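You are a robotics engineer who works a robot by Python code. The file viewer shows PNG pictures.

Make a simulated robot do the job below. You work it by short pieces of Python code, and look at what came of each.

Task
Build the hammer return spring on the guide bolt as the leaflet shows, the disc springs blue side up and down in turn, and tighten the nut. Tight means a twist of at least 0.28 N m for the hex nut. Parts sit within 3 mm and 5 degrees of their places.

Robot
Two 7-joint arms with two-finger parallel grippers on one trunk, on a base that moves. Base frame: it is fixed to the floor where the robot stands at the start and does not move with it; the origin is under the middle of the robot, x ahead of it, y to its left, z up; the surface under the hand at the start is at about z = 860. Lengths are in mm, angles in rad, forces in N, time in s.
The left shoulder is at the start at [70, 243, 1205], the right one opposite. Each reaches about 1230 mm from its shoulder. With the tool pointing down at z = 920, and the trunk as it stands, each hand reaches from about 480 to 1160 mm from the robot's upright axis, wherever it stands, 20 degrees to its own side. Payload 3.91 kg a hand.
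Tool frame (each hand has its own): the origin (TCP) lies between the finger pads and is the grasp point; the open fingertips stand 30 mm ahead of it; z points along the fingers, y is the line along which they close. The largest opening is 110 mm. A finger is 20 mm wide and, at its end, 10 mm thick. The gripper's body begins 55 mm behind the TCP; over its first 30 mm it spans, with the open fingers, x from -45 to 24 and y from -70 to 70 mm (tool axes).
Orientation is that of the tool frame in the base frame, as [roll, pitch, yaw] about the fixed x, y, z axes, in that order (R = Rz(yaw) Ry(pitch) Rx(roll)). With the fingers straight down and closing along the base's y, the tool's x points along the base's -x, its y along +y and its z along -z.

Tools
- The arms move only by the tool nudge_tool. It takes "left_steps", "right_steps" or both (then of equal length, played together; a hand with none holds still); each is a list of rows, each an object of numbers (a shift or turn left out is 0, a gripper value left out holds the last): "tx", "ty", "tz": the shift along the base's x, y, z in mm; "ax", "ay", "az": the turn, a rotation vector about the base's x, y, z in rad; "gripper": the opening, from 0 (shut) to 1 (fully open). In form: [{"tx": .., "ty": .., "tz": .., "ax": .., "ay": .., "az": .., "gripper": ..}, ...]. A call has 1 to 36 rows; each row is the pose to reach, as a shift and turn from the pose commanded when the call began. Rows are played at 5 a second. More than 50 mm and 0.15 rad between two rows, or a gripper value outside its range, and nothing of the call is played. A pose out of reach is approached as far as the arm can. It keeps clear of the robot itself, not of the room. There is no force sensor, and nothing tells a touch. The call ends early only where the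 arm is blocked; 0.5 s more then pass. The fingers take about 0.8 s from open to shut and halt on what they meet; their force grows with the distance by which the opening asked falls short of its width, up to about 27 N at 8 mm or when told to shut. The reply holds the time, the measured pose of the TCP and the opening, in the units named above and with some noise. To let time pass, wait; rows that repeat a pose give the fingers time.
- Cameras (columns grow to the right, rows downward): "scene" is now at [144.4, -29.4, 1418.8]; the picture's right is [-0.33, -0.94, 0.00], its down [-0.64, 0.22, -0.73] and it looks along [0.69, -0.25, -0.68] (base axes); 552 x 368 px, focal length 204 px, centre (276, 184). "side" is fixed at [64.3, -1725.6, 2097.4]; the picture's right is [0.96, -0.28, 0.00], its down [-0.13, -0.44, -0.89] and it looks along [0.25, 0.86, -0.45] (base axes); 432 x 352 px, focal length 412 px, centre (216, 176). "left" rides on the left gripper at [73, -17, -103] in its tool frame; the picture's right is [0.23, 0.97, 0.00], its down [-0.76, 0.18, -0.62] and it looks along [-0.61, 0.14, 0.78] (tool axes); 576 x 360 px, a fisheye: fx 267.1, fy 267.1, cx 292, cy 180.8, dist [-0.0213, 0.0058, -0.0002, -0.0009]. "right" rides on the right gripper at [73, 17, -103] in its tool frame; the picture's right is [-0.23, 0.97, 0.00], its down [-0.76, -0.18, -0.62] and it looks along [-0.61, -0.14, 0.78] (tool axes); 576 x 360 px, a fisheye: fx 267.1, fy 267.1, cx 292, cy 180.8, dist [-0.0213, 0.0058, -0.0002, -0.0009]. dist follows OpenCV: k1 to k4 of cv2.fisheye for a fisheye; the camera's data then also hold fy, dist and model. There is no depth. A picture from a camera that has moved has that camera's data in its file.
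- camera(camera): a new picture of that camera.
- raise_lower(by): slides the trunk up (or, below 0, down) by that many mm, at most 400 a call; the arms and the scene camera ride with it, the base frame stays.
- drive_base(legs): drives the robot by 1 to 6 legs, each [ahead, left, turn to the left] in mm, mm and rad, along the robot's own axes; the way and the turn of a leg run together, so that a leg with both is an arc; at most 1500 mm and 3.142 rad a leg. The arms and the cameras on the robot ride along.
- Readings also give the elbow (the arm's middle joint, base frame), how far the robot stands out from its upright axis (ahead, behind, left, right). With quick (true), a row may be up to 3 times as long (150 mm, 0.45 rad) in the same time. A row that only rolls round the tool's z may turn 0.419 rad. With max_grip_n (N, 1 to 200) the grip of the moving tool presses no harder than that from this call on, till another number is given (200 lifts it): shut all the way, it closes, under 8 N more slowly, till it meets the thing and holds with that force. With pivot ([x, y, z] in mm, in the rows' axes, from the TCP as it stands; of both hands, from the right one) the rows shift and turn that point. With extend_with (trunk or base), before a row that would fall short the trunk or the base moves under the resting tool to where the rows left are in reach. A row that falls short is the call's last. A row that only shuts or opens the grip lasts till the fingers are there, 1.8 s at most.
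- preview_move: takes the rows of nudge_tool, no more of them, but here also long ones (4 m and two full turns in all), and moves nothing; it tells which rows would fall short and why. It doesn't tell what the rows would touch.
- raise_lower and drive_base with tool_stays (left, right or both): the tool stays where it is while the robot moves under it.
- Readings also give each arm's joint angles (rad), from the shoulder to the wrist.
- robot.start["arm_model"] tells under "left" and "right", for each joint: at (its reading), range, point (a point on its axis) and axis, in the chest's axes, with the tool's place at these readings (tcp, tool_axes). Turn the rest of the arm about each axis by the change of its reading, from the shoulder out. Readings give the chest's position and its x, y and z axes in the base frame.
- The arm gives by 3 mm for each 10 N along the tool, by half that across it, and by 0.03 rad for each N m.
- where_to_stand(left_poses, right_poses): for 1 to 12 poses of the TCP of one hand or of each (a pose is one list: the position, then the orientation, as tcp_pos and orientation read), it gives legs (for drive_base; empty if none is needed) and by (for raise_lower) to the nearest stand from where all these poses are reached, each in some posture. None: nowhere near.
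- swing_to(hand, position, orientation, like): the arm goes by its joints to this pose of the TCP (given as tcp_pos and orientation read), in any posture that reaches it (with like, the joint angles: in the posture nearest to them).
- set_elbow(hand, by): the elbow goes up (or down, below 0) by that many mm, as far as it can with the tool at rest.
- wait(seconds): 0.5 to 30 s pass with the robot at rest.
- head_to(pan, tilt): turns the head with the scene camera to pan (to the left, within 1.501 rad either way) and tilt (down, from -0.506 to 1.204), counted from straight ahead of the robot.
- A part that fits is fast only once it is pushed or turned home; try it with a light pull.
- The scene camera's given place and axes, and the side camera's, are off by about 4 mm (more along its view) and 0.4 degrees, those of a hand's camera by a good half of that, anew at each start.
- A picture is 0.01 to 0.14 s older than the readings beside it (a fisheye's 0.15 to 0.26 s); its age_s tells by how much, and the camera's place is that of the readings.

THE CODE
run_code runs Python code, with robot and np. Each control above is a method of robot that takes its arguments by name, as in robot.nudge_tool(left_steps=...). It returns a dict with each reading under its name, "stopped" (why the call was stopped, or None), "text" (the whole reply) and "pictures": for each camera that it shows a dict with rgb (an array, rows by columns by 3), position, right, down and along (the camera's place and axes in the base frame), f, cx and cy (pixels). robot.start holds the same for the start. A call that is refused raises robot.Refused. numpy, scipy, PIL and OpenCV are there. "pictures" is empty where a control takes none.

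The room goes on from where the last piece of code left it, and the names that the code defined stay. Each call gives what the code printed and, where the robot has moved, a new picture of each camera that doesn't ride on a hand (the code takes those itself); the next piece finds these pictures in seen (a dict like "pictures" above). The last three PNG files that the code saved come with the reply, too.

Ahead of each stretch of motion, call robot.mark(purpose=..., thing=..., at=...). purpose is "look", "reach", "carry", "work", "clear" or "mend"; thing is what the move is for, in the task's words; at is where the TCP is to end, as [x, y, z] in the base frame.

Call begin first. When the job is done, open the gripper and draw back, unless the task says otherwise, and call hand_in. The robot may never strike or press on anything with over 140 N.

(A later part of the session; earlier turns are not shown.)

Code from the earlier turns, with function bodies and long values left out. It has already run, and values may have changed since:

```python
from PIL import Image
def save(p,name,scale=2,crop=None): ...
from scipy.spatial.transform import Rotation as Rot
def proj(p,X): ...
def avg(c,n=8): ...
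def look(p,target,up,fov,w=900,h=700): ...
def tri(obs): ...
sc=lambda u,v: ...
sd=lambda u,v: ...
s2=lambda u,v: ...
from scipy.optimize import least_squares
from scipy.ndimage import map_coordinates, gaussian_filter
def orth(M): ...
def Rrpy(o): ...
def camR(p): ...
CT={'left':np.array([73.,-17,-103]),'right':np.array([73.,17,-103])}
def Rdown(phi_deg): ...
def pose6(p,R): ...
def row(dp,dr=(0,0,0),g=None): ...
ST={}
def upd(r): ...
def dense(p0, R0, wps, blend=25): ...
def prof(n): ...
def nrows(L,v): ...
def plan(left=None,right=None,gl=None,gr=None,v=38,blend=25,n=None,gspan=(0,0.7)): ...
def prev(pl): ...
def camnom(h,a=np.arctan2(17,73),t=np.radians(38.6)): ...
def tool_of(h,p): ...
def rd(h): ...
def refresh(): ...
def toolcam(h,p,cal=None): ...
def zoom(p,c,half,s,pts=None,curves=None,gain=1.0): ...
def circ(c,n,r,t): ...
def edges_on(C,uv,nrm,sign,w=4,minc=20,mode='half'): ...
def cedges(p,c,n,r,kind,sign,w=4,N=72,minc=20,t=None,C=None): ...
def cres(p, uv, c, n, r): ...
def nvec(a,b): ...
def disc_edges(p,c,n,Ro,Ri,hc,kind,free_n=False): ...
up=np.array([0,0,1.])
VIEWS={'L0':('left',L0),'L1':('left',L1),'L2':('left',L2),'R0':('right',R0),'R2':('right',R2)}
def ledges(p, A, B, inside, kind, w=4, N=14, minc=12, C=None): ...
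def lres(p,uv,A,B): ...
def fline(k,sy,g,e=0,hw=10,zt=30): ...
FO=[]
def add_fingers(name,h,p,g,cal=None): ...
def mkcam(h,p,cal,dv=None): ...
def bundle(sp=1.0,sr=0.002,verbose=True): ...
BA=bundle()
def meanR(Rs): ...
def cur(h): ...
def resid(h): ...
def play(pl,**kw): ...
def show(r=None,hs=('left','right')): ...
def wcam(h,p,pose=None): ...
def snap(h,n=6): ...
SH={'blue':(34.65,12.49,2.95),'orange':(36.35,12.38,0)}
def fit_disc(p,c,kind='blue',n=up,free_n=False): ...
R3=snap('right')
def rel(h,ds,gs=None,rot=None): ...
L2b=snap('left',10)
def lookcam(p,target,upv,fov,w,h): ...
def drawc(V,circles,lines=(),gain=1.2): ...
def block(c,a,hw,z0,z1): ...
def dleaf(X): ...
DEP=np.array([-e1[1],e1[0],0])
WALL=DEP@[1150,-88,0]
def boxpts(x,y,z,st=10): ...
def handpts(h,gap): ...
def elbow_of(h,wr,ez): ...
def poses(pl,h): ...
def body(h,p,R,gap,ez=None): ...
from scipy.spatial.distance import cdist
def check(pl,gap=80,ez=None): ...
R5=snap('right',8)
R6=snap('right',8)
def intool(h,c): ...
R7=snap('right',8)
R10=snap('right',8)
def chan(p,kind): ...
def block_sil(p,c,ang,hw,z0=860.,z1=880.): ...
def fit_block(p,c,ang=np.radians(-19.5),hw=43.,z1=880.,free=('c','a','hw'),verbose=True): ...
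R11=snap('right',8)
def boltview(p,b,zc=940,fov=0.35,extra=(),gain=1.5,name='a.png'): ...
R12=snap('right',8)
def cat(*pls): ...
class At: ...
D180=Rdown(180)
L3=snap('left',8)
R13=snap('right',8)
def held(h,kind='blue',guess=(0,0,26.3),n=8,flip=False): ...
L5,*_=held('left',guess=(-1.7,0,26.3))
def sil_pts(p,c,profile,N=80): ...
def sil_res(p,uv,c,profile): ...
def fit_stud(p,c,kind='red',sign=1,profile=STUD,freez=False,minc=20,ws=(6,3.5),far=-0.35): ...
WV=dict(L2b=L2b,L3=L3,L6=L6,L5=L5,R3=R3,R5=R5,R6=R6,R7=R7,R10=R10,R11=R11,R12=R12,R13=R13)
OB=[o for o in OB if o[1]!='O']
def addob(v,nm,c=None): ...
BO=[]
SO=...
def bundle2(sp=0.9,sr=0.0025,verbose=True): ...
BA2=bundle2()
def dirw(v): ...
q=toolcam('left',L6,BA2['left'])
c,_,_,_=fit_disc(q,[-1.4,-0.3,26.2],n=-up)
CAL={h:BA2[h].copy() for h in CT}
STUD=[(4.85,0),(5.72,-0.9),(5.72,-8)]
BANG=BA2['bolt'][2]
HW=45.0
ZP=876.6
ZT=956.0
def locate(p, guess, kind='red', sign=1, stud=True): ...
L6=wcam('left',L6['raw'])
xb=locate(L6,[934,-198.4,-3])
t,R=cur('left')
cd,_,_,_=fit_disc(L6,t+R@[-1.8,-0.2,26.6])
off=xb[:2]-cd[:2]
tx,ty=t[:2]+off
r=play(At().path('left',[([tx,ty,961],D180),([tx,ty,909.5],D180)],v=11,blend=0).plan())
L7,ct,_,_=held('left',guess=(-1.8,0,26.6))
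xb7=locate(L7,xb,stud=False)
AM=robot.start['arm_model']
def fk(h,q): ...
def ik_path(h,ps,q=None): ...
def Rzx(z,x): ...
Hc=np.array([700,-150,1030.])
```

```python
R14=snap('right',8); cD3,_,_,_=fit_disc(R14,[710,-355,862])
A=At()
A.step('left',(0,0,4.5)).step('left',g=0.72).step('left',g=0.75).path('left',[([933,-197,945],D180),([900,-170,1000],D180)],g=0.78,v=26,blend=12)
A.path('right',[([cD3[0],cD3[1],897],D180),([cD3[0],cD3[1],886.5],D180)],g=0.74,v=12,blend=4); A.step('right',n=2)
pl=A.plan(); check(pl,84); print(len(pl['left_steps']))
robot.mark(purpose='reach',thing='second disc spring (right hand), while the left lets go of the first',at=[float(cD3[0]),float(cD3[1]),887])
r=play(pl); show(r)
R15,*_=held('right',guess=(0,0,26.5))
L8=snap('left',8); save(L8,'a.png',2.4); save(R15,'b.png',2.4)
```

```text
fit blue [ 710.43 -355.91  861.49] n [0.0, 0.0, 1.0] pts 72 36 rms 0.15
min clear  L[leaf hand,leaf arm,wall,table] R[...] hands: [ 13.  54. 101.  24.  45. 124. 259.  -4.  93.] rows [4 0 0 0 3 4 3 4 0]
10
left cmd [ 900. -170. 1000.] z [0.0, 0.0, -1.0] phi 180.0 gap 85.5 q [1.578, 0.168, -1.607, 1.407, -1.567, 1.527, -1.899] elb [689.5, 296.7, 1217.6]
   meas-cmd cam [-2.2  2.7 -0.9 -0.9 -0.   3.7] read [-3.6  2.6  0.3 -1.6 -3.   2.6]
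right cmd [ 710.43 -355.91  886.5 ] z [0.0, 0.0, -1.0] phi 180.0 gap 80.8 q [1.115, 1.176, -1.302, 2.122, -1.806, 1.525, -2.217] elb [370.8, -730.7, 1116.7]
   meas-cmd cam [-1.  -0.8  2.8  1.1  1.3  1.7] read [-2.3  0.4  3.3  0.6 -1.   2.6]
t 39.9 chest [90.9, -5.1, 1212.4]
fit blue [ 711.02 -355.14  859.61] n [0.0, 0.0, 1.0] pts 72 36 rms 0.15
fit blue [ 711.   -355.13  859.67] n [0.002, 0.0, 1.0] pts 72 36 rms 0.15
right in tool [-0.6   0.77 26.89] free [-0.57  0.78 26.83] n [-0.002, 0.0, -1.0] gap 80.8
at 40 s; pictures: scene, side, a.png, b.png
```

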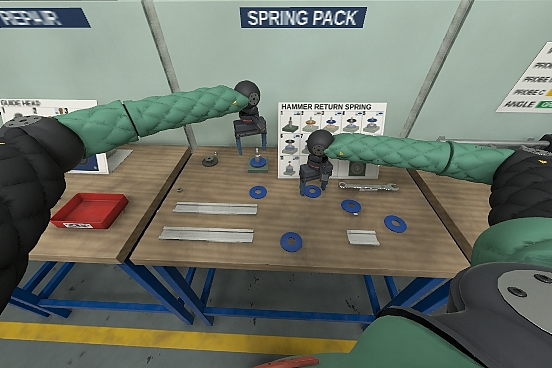

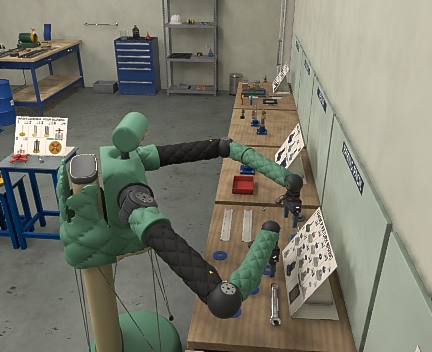

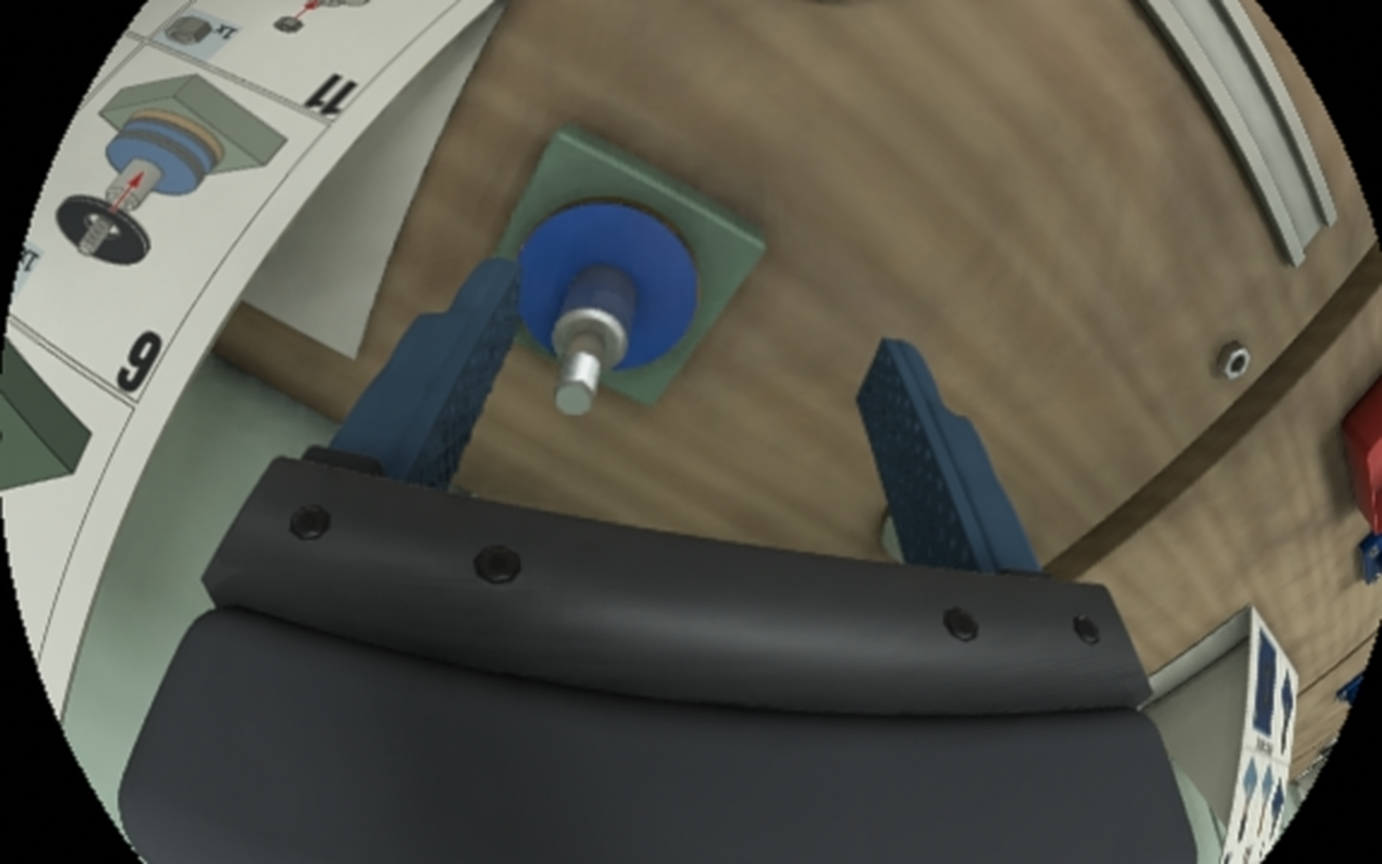

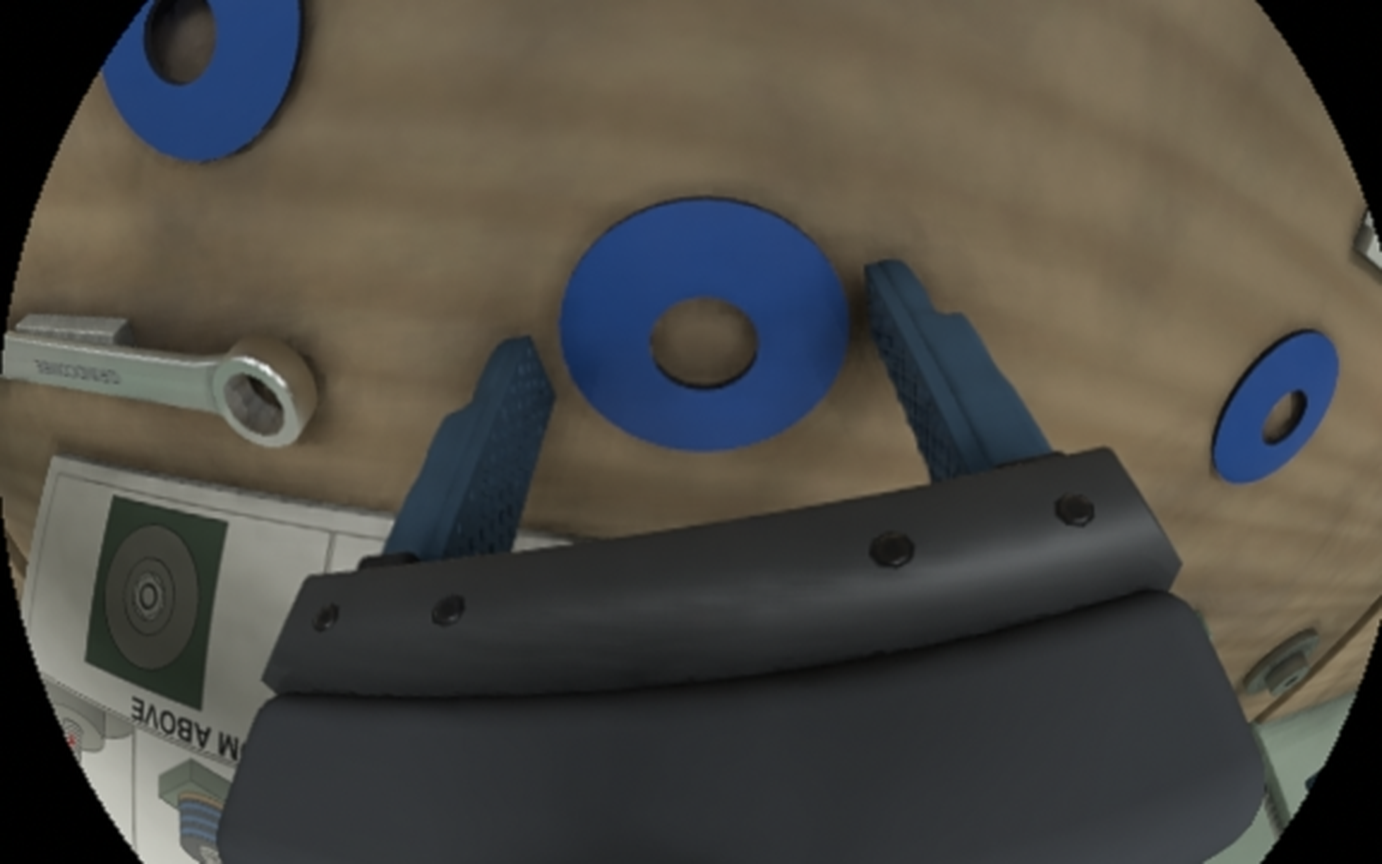

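```python
r=play(At().step('right',(0,0,0.3),g=0.5).plan(),max_grip_n=12)
robot.mark(purpose='carry',thing='second disc spring, turned over by a hand-over',at=[718,-158,1010])
r=play(At().path('right',[([710.4,-353,900],D180)],v=6).plan()); show(r,['right'])
R16,ct,cf,nf=held('right',guess=(-0.6,0,26.9))
Hc=np.array([720,-130,1010.]); az=np.radians(86); AX=np.array([np.cos(az),np.sin(az),0]); BACK=np.cross(up,AX)
RR=Rzx(AX,up); RL=Rzx(-AX,BACK)
def handover_plan(ct,lw=()):
    pr=Hc-RR@np.array([ct[0],0,28.4])
    A=At(); t,R=cur('right')
    wr=[(t+[2,15,25],R),(pr,RR)]; wl=list(lw)+[(Hc+AX*52,RL)]
    n=max(nrows(dense(*cur('right'),wr)[0][-1],33),nrows(dense(*cur('left'),wl)[0][-1],36))
    A.path('right',wr,n=n,blend=15); A.path('left',wl,g=0.78,n=n); A.step('left',n=2)
    return A.plan()
pl=handover_plan(ct); print(check(pl,80)[:,-1].round()); prev(pl)
```

```text
right cmd [ 710.4 -353.   900. ] z [0.0, 0.0, -1.0] phi 180.0 gap 67.7 q [1.126, 1.175, -1.293, 2.129, -1.792, 1.543, -2.211] elb [373.1, -726.3, 1120.3]
   meas-cmd cam [-1.3 -1.1  0.1  2.1  3.2  1.7] read [-3.   1.   0.9  2.6  1.   4.6]
t 42.2 chest [90.6, -6.0, 1213.5]
fit blue [ 711.03 -352.94  873.23] n [-0.0, 0.0, 1.0] pts 61 36 rms 0.14
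fit blue [ 711.07 -352.95  873.14] n [-0.003, 0.002, 1.0] pts 61 36 rms 0.13
right in tool [-0.63  0.06 26.77] free [-0.67  0.05 26.86] n [0.003, 0.002, -1.0] gap 67.7
min clear  L[leaf hand,leaf arm,wall,table] R[...] hands: [ 48. 120. 145.  80.  50.  69. 210.  17.  35.] rows [ 0  0  0 23  0 15 12  0 18]
[110. 101. 100. 103.  96.  87.  78.  72.  69.  68.  67.  64.  56.  48.  42.  39.  37.  36.  35.  37.  39.  42.  45.  47.  47.  47.]
26 rows: every row is in reach
at 42 s; pictures: scene, side
```

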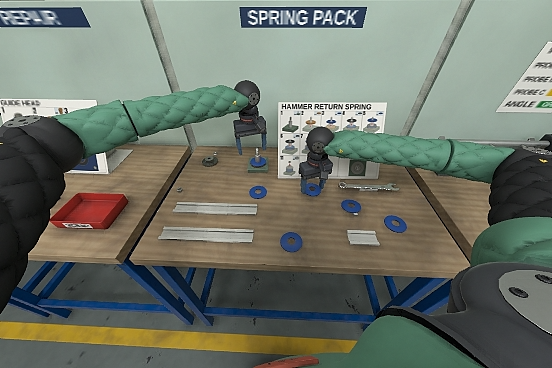

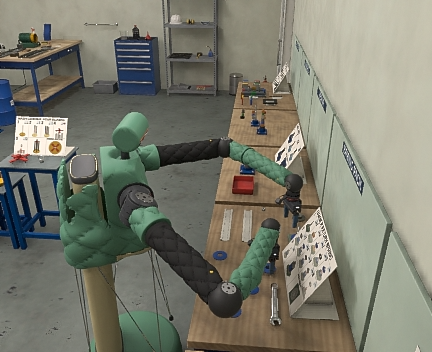

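```python
def discclear(pl,h='right',o='left',gap=84):
    out=[]; P_,r=handpts(o,gap); Dk=np.vstack([circ([0,0,28],up,rr,np.linspace(0,2*np.pi,24)) for rr in(35,20)])
    for (p,R),(q,Q) in zip(poses(pl,h),poses(pl,o)): out.append((cdist(p+Dk@R.T,q+P_@Q.T)-r).min())
    return np.array(out).round()
dc=discclear(pl); print(dc)
if dc.min()>14:
    r=play(pl); show(r)
    R17,ct,cf,nf=held('right',guess=(-0.6,0,26.9)); L9=snap('left',8)
    save(R17,'a.png',2.4); save(L9,'b.png',2.4)
```

```text
[205. 193. 183. 173. 164. 154. 145. 135. 126. 116. 106.  95.  85.  75.  64.  55.  46.  38.  31.  27.  25.  24.  24.  24.  24.  24.]
left cmd [ 723.63  -78.13 1010.  ] z [-0.07, -0.998, 0.0] phi 176.0 gap 85.5 q [0.735, 0.606, -0.939, 2.005, -1.045, 0.628, -2.604] elb [475.6, 524.2, 886.7]
   meas-cmd cam [-1.7  1.5  1.4 -1.6  2.2 -1.3] read [-0.2  1.9  2.2 -1.7  2.1  0.2]
right cmd [ 718.02 -158.33 1010.63] z [0.07, 0.998, -0.0] phi 90.0 gap 67.5 q [0.723, 1.087, -0.958, 2.089, -0.445, 0.621, -1.518] elb [348.8, -706.6, 1018.6]
   meas-cmd cam [-1.7  1.3  2.6 -2.   2.3  0.1] read [-0.7  1.5  2.  -3.4  1.7  0.6]
t 47.9 chest [89.3, -2.8, 1211.3]
fit blue [ 720.02 -131.19 1010.33] n [-0.07, -0.998, -0.0] pts 33 14 rms 0.47
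fit blue [ 719.98 -132.9  1011.11] n [-0.076, -0.997, -0.03] pts 33 14 rms 0.36
right in tool [-0.29  0.11 27.21] free [ 0.48  0.18 25.5 ] n [-0.03, -0.006, -1.0] gap 67.5
at 48 s; pictures: scene, side, a.png, b.png
```

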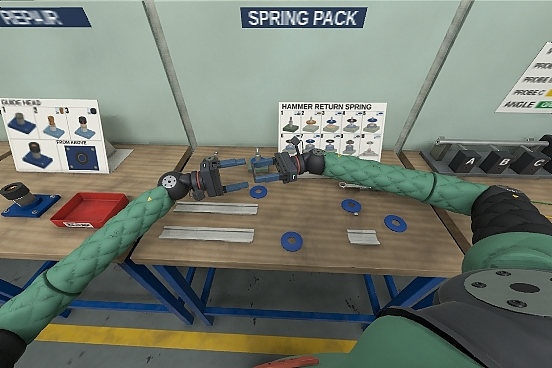

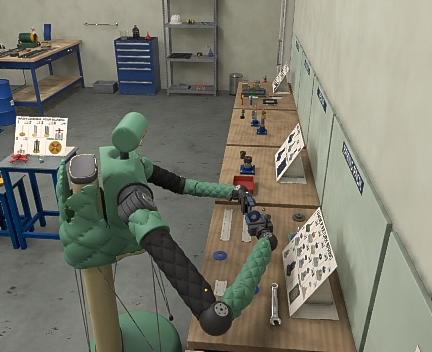

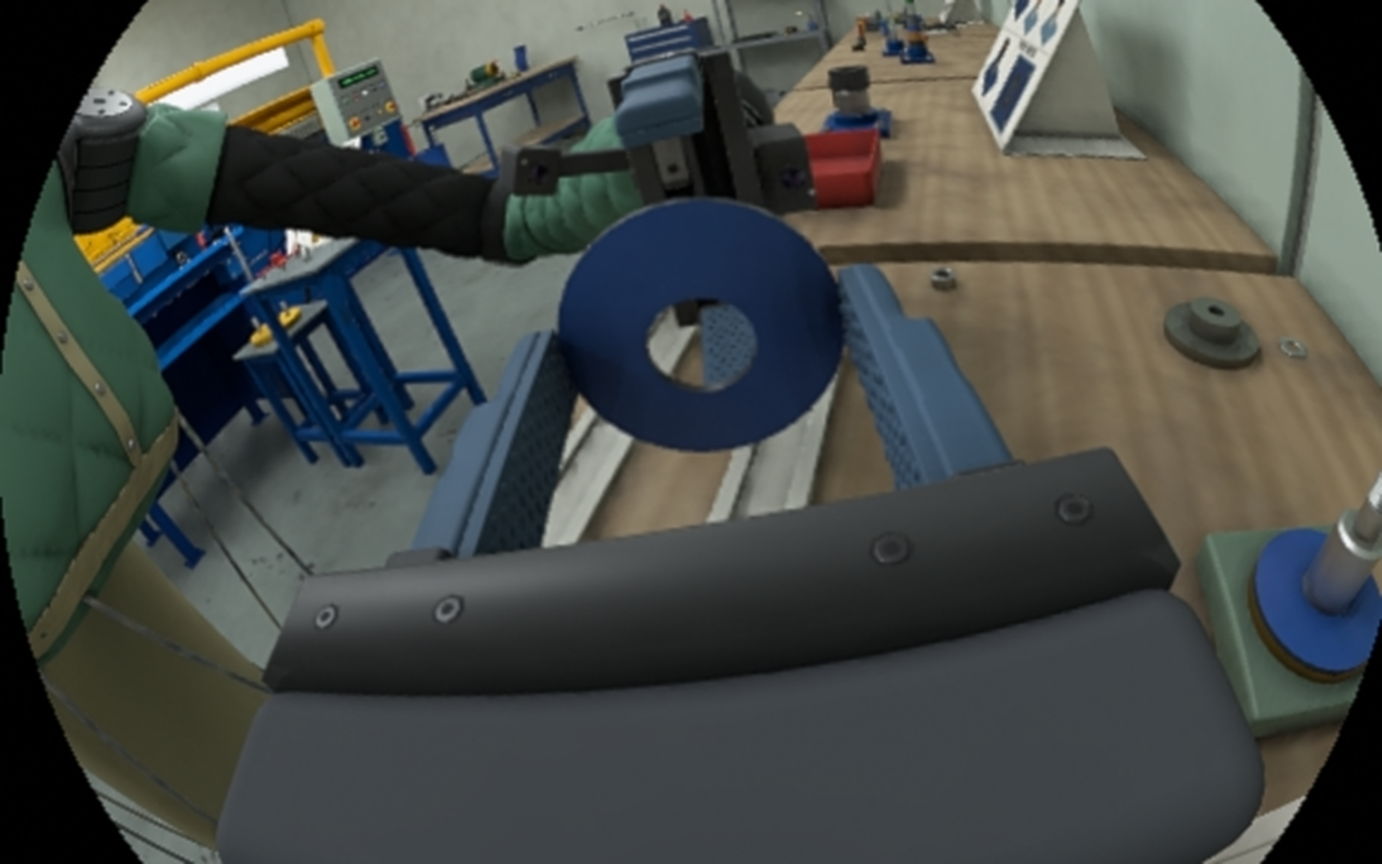

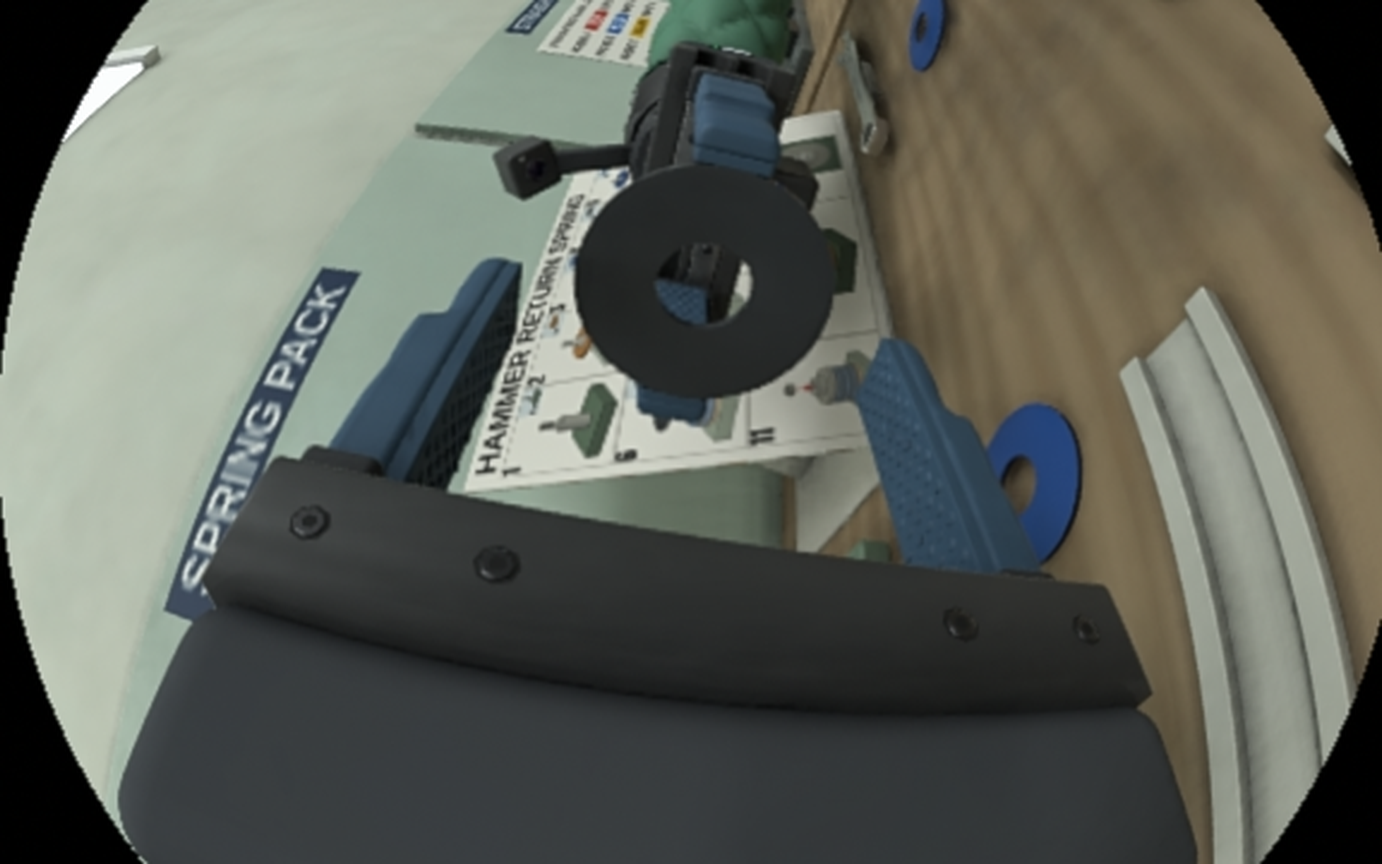

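```python
def fit_black(p,c,n,free_n=False,verbose=True,ws=(7,4,3.5)):
    c=np.array(c,float); n=np.array(n,float); Ro,Ri=34.85,12.6
    uv=proj(p,circ(c,n,25,np.linspace(0,2*np.pi,40))); I=p['rgb'].astype(float)
    col=np.median([map_coordinates(I[...,k],[uv[:,1],uv[:,0]],order=1) for k in range(3)],1)
    C=-np.linalg.norm(I-col,axis=2)
    a=np.cross(n,[0,1.,0]) if abs(n[1])<0.9 else np.cross(n,[1.,0,0]); a/=np.linalg.norm(a); b=np.cross(n,a)
    def N(x): m=n+x[3]*a+x[4]*b; return m/np.linalg.norm(m)
    x=np.r_[c,0,0]
    for w in ws:
        eo=cedges(p,x[:3]-N(x)*0.7,N(x),Ro,None,1,w,N=90,minc=25,C=C); ei=cedges(p,x[:3]-N(x)*4.5,N(x),Ri-0.4,None,-1,min(w,5),N=48,minc=25,C=C)
        def f(x):
            m=N(x); q=x[:3]
            return np.r_[np.minimum(cres(p,eo,q,m,Ro),cres(p,eo,q-3*m,m,Ro)),np.maximum(cres(p,ei,q-3*m,m,Ri),cres(p,ei,q-6*m,m,Ri))*0.7,x[3:]*(5 if free_n else 1e3)]
        s=least_squares(f,x,loss='cauchy',f_scale=0.3); x=s.x
    if verbose: print('black',x[:3],'n',N(x).round(3).tolist(),len(eo),len(ei),'mad %.2f'%np.median(np.abs(s.fun)))
    return x[:3],N(x),eo,ei
def heldb(h,guess,n=8,name=None):
    p=snap(h,n); t,R=cur(h); c,_,eo,ei=fit_black(p,t+R@np.array(guess,float),-R[:,2]); c2,n2,_,_=fit_black(p,c,-R[:,2],True,ws=(3.5,))
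    print(h,'in tool',intool(h,c),'free',intool(h,c2),'n',np.round(R.T@n2,3).tolist(),'gap',ST[h+'_finger_gap'])
    if name:
        a,_=zoom(p,proj(p,c),80,6,curves=[eo,ei],gain=1.5); Image.fromarray(a).save(name)
    return p,intool(h,c),intool(h,c2),R.T@n2
L9,cb,cbf,nb=heldb('left',(0,0,50.5),name='a.png')
```

```text
black [ 719.65 -129.15 1008.98] n [0.07, 0.998, -0.0] 72 33 mad 0.24
black [ 719.56 -128.82 1008.9 ] n [0.076, 0.997, -0.011] 72 33 mad 0.21
left in tool [ 0.41  1.02 51.17] free [ 0.52  1.1  50.86] n [-0.006, 0.011, -1.0] gap 85.5
at 48 s; pictures: a.png
```

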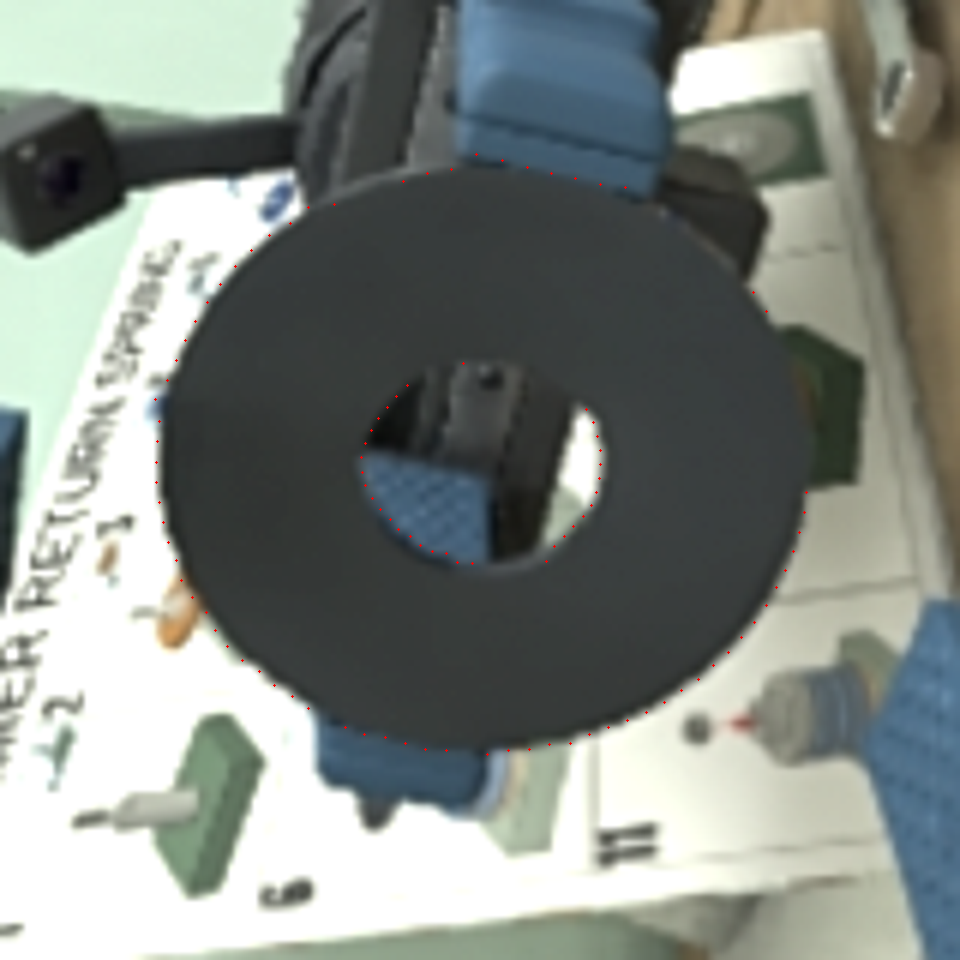

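```python
t,R=cur('left'); tgt=t+R@(cb-[0,0,22])
A=At().path('left',[(tgt,R)],g=0.73,v=12); A.step('left'); pl=A.plan(); pv=robot.preview_move(**pl)['text']; print(pv)
if 'every row' in pv:
    robot.mark(purpose='reach',thing='second disc spring, in the right hand',at=[float(x) for x in tgt])
    r=play(pl); L10,cb,cbf,nb=heldb('left',(0,0,22))
    if abs(cb[0])<2.5 and abs(cb[1])<1.6 and 19<cb[2]<24.5:
        r=play(At().step('left',g=0.5).plan(),max_grip_n=12); show(r)
        L11,cb,cbf,nb=heldb('left',cb,name='a.png'); save(snap('right',4),'b.png',2)
```

```text
every row is in reach
black [ 720.08 -129.95 1009.72] n [0.07, 0.998, -0.0] 75 36 mad 0.27
black [ 720.01 -129.55 1009.7 ] n [0.082, 0.997, -0.007] 75 36 mad 0.22
left in tool [-0.49 -0.74 22.77] free [-0.38 -0.72 22.38] n [-0.012, 0.007, -1.0] gap 80.5
left cmd [ 721.19 -107.2  1008.98] z [-0.07, -0.998, -0.0] phi 176.0 gap 67.4 q [0.766, 0.571, -0.986, 1.997, -1.086, 0.588, -2.571] elb [488.3, 511.4, 885.8]
   meas-cmd cam [-2.   0.4 -0.1  0.   3.3 -0.4] read [-2.3  0.7  3.   0.3  2.  -0.8]
right cmd [ 718.02 -158.33 1010.63] z [0.07, 0.998, -0.0] phi 90.0 gap 67.6 q [0.726, 1.087, -0.96, 2.091, -0.447, 0.621, -1.513] elb [350.0, -708.1, 1017.9]
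   meas-cmd cam [-1.2  2.   2.2 -2.1  4.7 -1.3] read [-1.   1.6  1.7 -3.6  3.2 -1.4]
t 50.6 chest [88.3, -2.1, 1210.1]
black [ 720.02 -128.4  1009.01] n [0.07, 0.998, -0.0] 64 34 mad 0.27
black [ 719.92 -127.88 1008.94] n [0.085, 0.996, -0.006] 65 34 mad 0.26
left in tool [-0.31 -0.03 21.23] free [-0.18  0.04 20.72] n [-0.015, 0.006, -1.0] gap 67.4
at 51 s; pictures: scene, side, a.png, b.png
```

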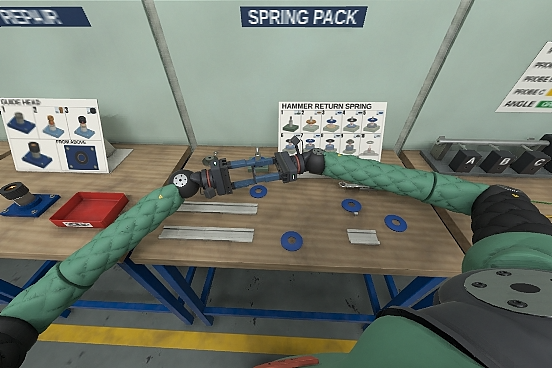

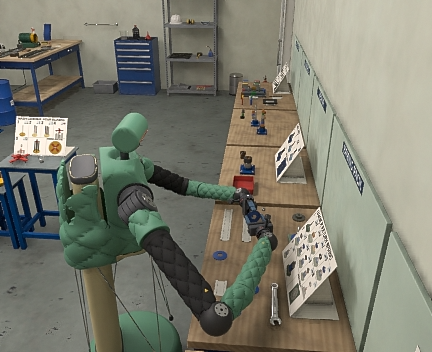

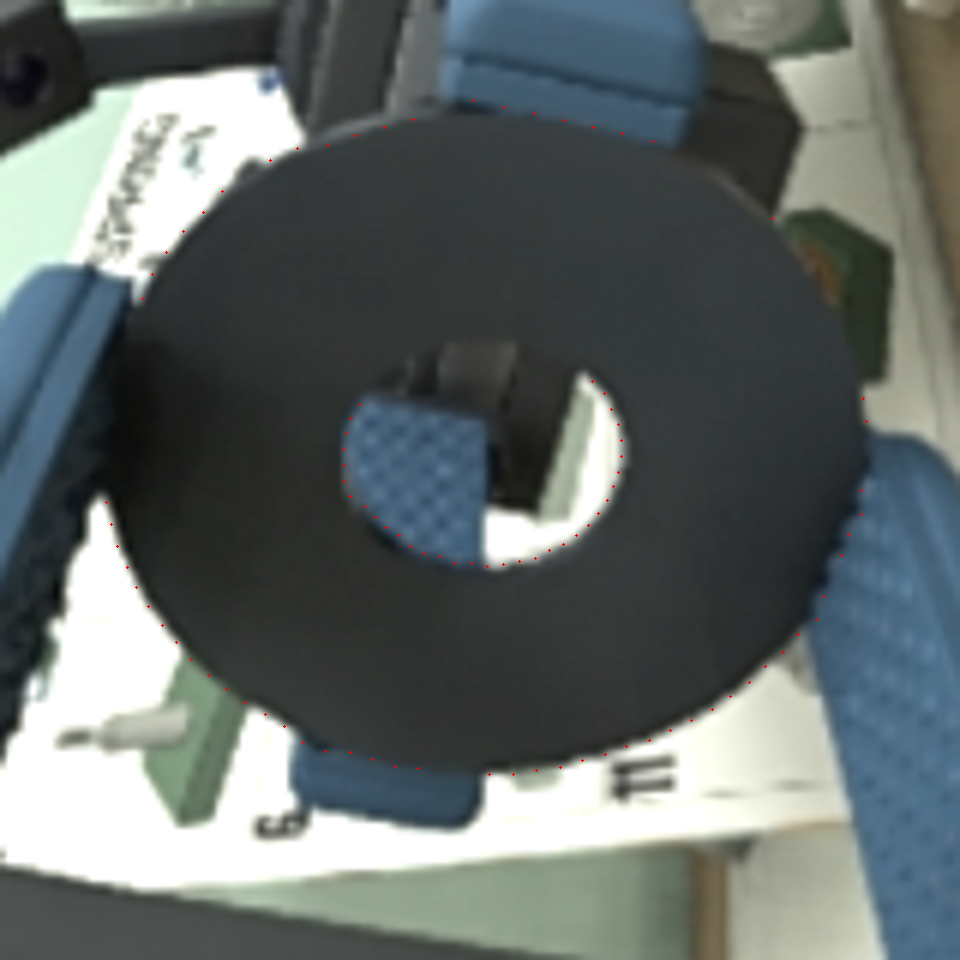

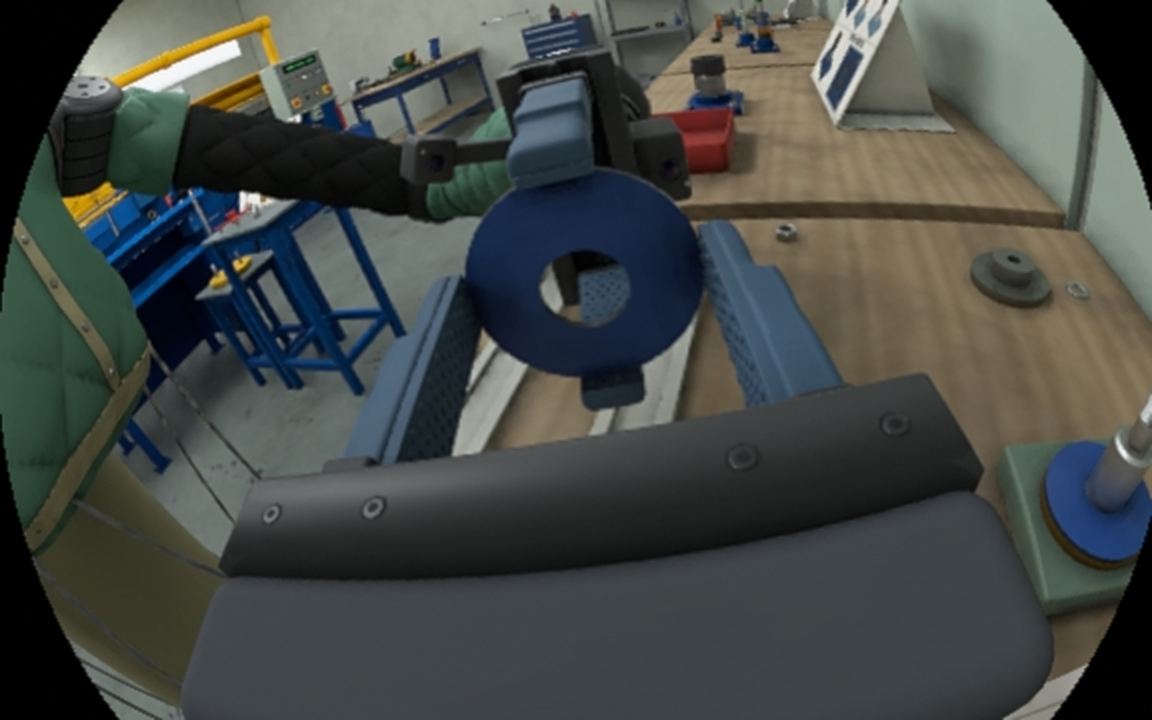

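```python
n5=nvec(0.12,-0.015); R5d=Rzx(-n5,[-1,0,0]); c5=np.array([591.5,-451.2,866.5])
def after_handover(cb,right_to,Rr,bolt=(935.35,-197.9),zstop=965):
    A=At(); A.step('right',g=0.72).step('right',g=0.76); A.hold('left',2)
    t,R=cur('right'); tl,Rl=cur('left'); tx,ty=np.array(bolt)-(D180@cb)[:2]
    A.path('right',[(t-AX*35,R),(np.array(right_to,float),Rr)],g=0.78,v=38,blend=15)
    A.path('left',[(tl+AX*14,Rl),([870,-150,1008],D180),([tx-6,ty+5,1003],D180),([tx,ty,994],D180),([tx,ty,zstop],D180)],v=33,blend=8)
    A.step('left',n=2); return A.plan()
pl=after_handover(cb,c5+n5*70,R5d); print(check(pl,80)[:,-1].round()); print(discclear(pl,'left','right')); prev(pl)
print(np.array([p for p,_ in poses(pl,'left')])[-12:].round(0).tolist())
```

```text
min clear  L[leaf hand,leaf arm,wall,table] R[...] hands: [ 14.  67. 100. -36.  65.  75. 227.  44.  41.] rows [23 23 22  2  7  8 10 22  0]
[ 41.  41.  42.  49.  50.  51.  55.  63.  76.  92. 109. 127. 146. 162. 174. 187. 202. 209. 215. 218. 227. 233. 236. 235. 235. 235.]
[  8.   8.  13.  33.  44.  50.  56.  63.  75.  90. 110. 130. 149. 169. 188. 201. 216. 234. 253. 271. 290. 302. 307. 308. 308. 308.]
26 rows: every row is in reach
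[[833.0, -136.0, 1008.0], [843.0, -140.0, 1008.0], [853.0, -144.0, 1008.0], [863.0, -147.0, 1008.0], [879.0, -156.0, 1007.0], [905.0, -175.0, 1005.0], [927.0, -192.0, 1002.0], [935.0, -198.0, 986.0], [935.0, -198.0, 972.0], [935.0, -198.0, 965.0], [935.0, -198.0, 965.0], [935.0, -198.0, 965.0]]
at 51 s; pictures: scene, side
```

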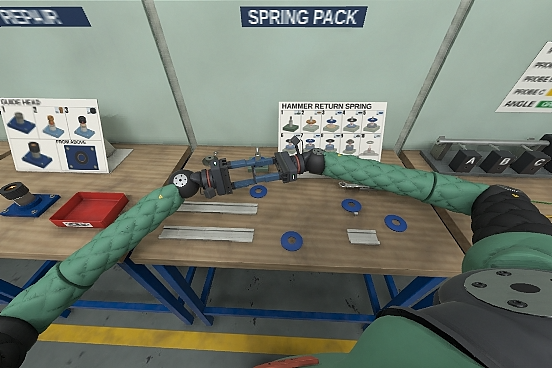

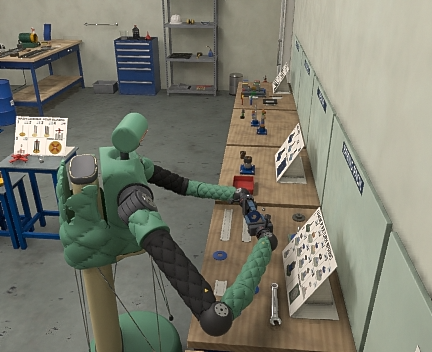

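```python
EDGE=DEP@[530,65,0]-8; print(EDGE)
def dtable(X): return np.where(X@DEP>EDGE,X[:,2]-860,np.hypot(EDGE-X@DEP,np.maximum(X[:,2]-860,0)))
def check(pl,gap=80,v=False):
    n=len(list(pl.values())[0]); PP={h:(poses(pl,h) if h+'_steps' in pl else [cur(h)]*n) for h in CT}; out=[]
    IK={h:ik_path(h,PP[h]) for h in CT}
    for i in range(n):
        o=[];B={}
        for h in CT:
            P_,r=handpts(h,gap); X=PP[h][i][0]+P_@PP[h][i][1].T; k=len(X); E=IK[h][i][1]; S=np.array(ST['chest position'])+[57.4,243 if h=='left' else -243,1]
            X=np.vstack([X,np.linspace(X[-1],E,20),np.linspace(E,S,15)]); r=np.r_[r,np.linspace(45,62,20),np.full(15,65)]; B[h]=(X,r)
            dl=dleaf(X)-r; dt=dtable(X)-r; o+=[dl[:k].min(),dl[k:].min(),(WALL-X@DEP-r).min(),dt[:k].min(),dt[k:].min()]
        o.append((cdist(B['left'][0],B['right'][0])-B['left'][1][:,None]-B['right'][1][None]).min()); out.append(o)
    out=np.array(out); m=out.min(0).round(0)
    print('clear L leaf hand/arm %d/%d wall %d table hand/arm %d/%d | R leaf %d/%d wall %d table %d/%d | between %d'%tuple(m))
    for h in CT:
        if h+'_steps' in pl: Q=np.array([x[0] for x in IK[h]]); print('  ',h,'end q',Q[-1],'elbow',IK[h][-1][1].round(),'j7 range',Q[:,6].min().round(2),Q[:,6].max().round(2),'j4 max',Q[:,3].max().round(2))
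    return out
def after_handover(cb,right_to,Rr,bolt=(935.35,-197.9),zstop=965):
    A=At(); A.step('right',g=0.72).step('right',g=0.76); A.hold('left',2)
    t,R=cur('right'); tl,Rl=cur('left'); tx,ty=np.array(bolt)-(D180@cb)[:2]
    A.path('right',[(t-AX*35,R),(np.array(right_to,float),Rr)],g=0.78,v=36,blend=15)
    A.path('left',[(tl+AX*14,Rl),([890,-172,1005],D180),([tx,ty,998],D180)],v=36,blend=10); A.path('left',[([tx,ty,zstop],D180)],v=16)
    A.step('left',n=2); return A.plan()
pl=after_handover(cb,c5+n5*70,R5d); o=check(pl,80); print(o[:,4].round()); prev(pl)
```

```text
469.56617908009605
clear L leaf hand/arm 14/67 wall 100 table hand/arm 75/26 | R leaf 65/75 wall 227 table 44/91 | between 41
   left end q [ 1.57  0.08 -1.67  1.23 -1.54  1.48 -1.98] elbow [ 688.  245. 1208.] j7 range -2.57 -1.88 j4 max 2.0
   right end q [ 0.9   1.46 -1.04  2.26 -1.62  1.59 -2.36] elbow [ 230. -777. 1167.] j7 range -2.36 -1.51 j4 max 2.26
[ 26.  26.  28.  37.  54.  79. 102. 124. 144. 163. 182. 203. 225. 246. 265. 283. 290. 289. 286. 284. 283. 273. 258. 250. 250. 250.]
26 rows: every row is in reach
at 51 s; pictures: scene, side
```

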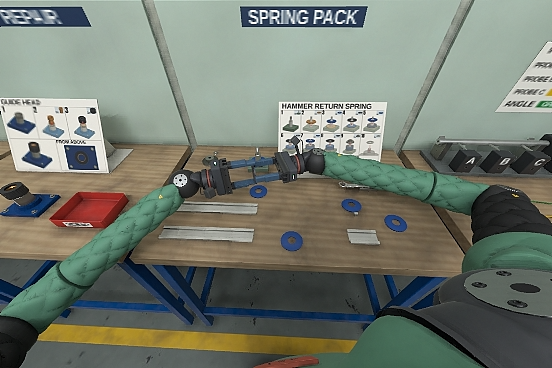

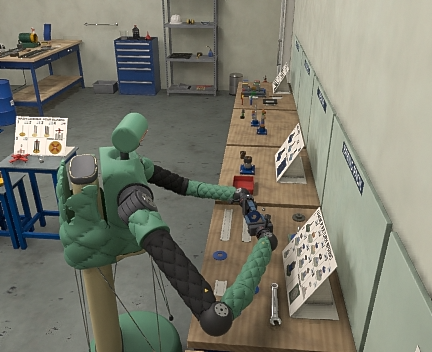

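```python
robot.mark(purpose='carry',thing='second disc spring, blue side down, onto the guide bolt',at=[935,-198,917])
r=play(pl); show(r)
L12,cb,cbf,nb=heldb('left',cb,name='b.png'); t,R=cur('left'); cd=t+R@cb
xb=locate(L12,[935.3,-197.9,-0.5],kind='grey'); print('offset',xb[:2]-cd[:2])
def boltview(p,b,zc=940,fov=0.35,extra=(),gain=1.5,name='a.png'):
    V=lookcam(p,[b[0],b[1],zc],[1,0,0],fov,700,800); dz=b[2]; b=list(b[:2])
    a=drawc(V,[(b+[922.5+dz],12.2),(b+[924.5+dz],10.3),(b+[ZT+dz],4.85)]+list(extra),gain=gain)
    Image.fromarray(np.hstack([np.clip(V['rgb']*gain,0,255).astype(np.uint8),a])).save(name); return V
boltview(L12,xb,extra=[(cd-[0,0,3],12.6)])
R18=snap('right',8); c5,n5f,_,_=fit_disc(R18,c5,n=n5,free_n=True); save(R18,'c.png',2)
```

```text
left cmd [ 935.04 -197.87  965.  ] z [0.0, -0.0, -1.0] phi 180.0 gap 67.4 q [1.571, 0.082, -1.66, 1.246, -1.55, 1.477, -1.979] elb [691.9, 251.2, 1206.3]
   meas-cmd cam [-1.2  0.4 -1.8 -0.8  1.3 -1.7] read [-2.2  1.8  0.1 -0.6 -3.  -1.6]
right cmd [ 599.9  -452.25  935.99] z [-0.12, 0.015, -0.993] phi 180.1 gap 84.4 q [0.908, 1.463, -1.044, 2.264, -1.616, 1.578, -2.358] elb [233.3, -774.3, 1166.8]
   meas-cmd cam [-1.8 -0.2  0.8  8.3  0.3 -2.7] read [-1.8  0.9  0.9  7.3 -0.3 -1.1]
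t 56.6 chest [90.2, -6.0, 1209.0]
black [ 935.04 -197.85  944.04] n [0.0, 0.0, 1.0] 72 11 mad 0.20
black [ 935.02 -197.76  944.34] n [0.009, 0.009, 1.0] 72 9 mad 0.18
left in tool [-0.    0.02 20.96] free [ 0.02  0.11 20.66] n [-0.009, 0.009, -1.0] gap 67.4
bolt [ 937.28 -196.95    0.56] +- [0.16 0.07 0.24] [0, 30, 10, 27] 54 mad 0.13
offset [2.24 0.9 ]
fit blue [ 591.96 -452.99  866.17] n [0.127, -0.008, 0.992] pts 72 36 rms 0.16
at 57 s; pictures: scene, side, b.png, a.png, c.png
```

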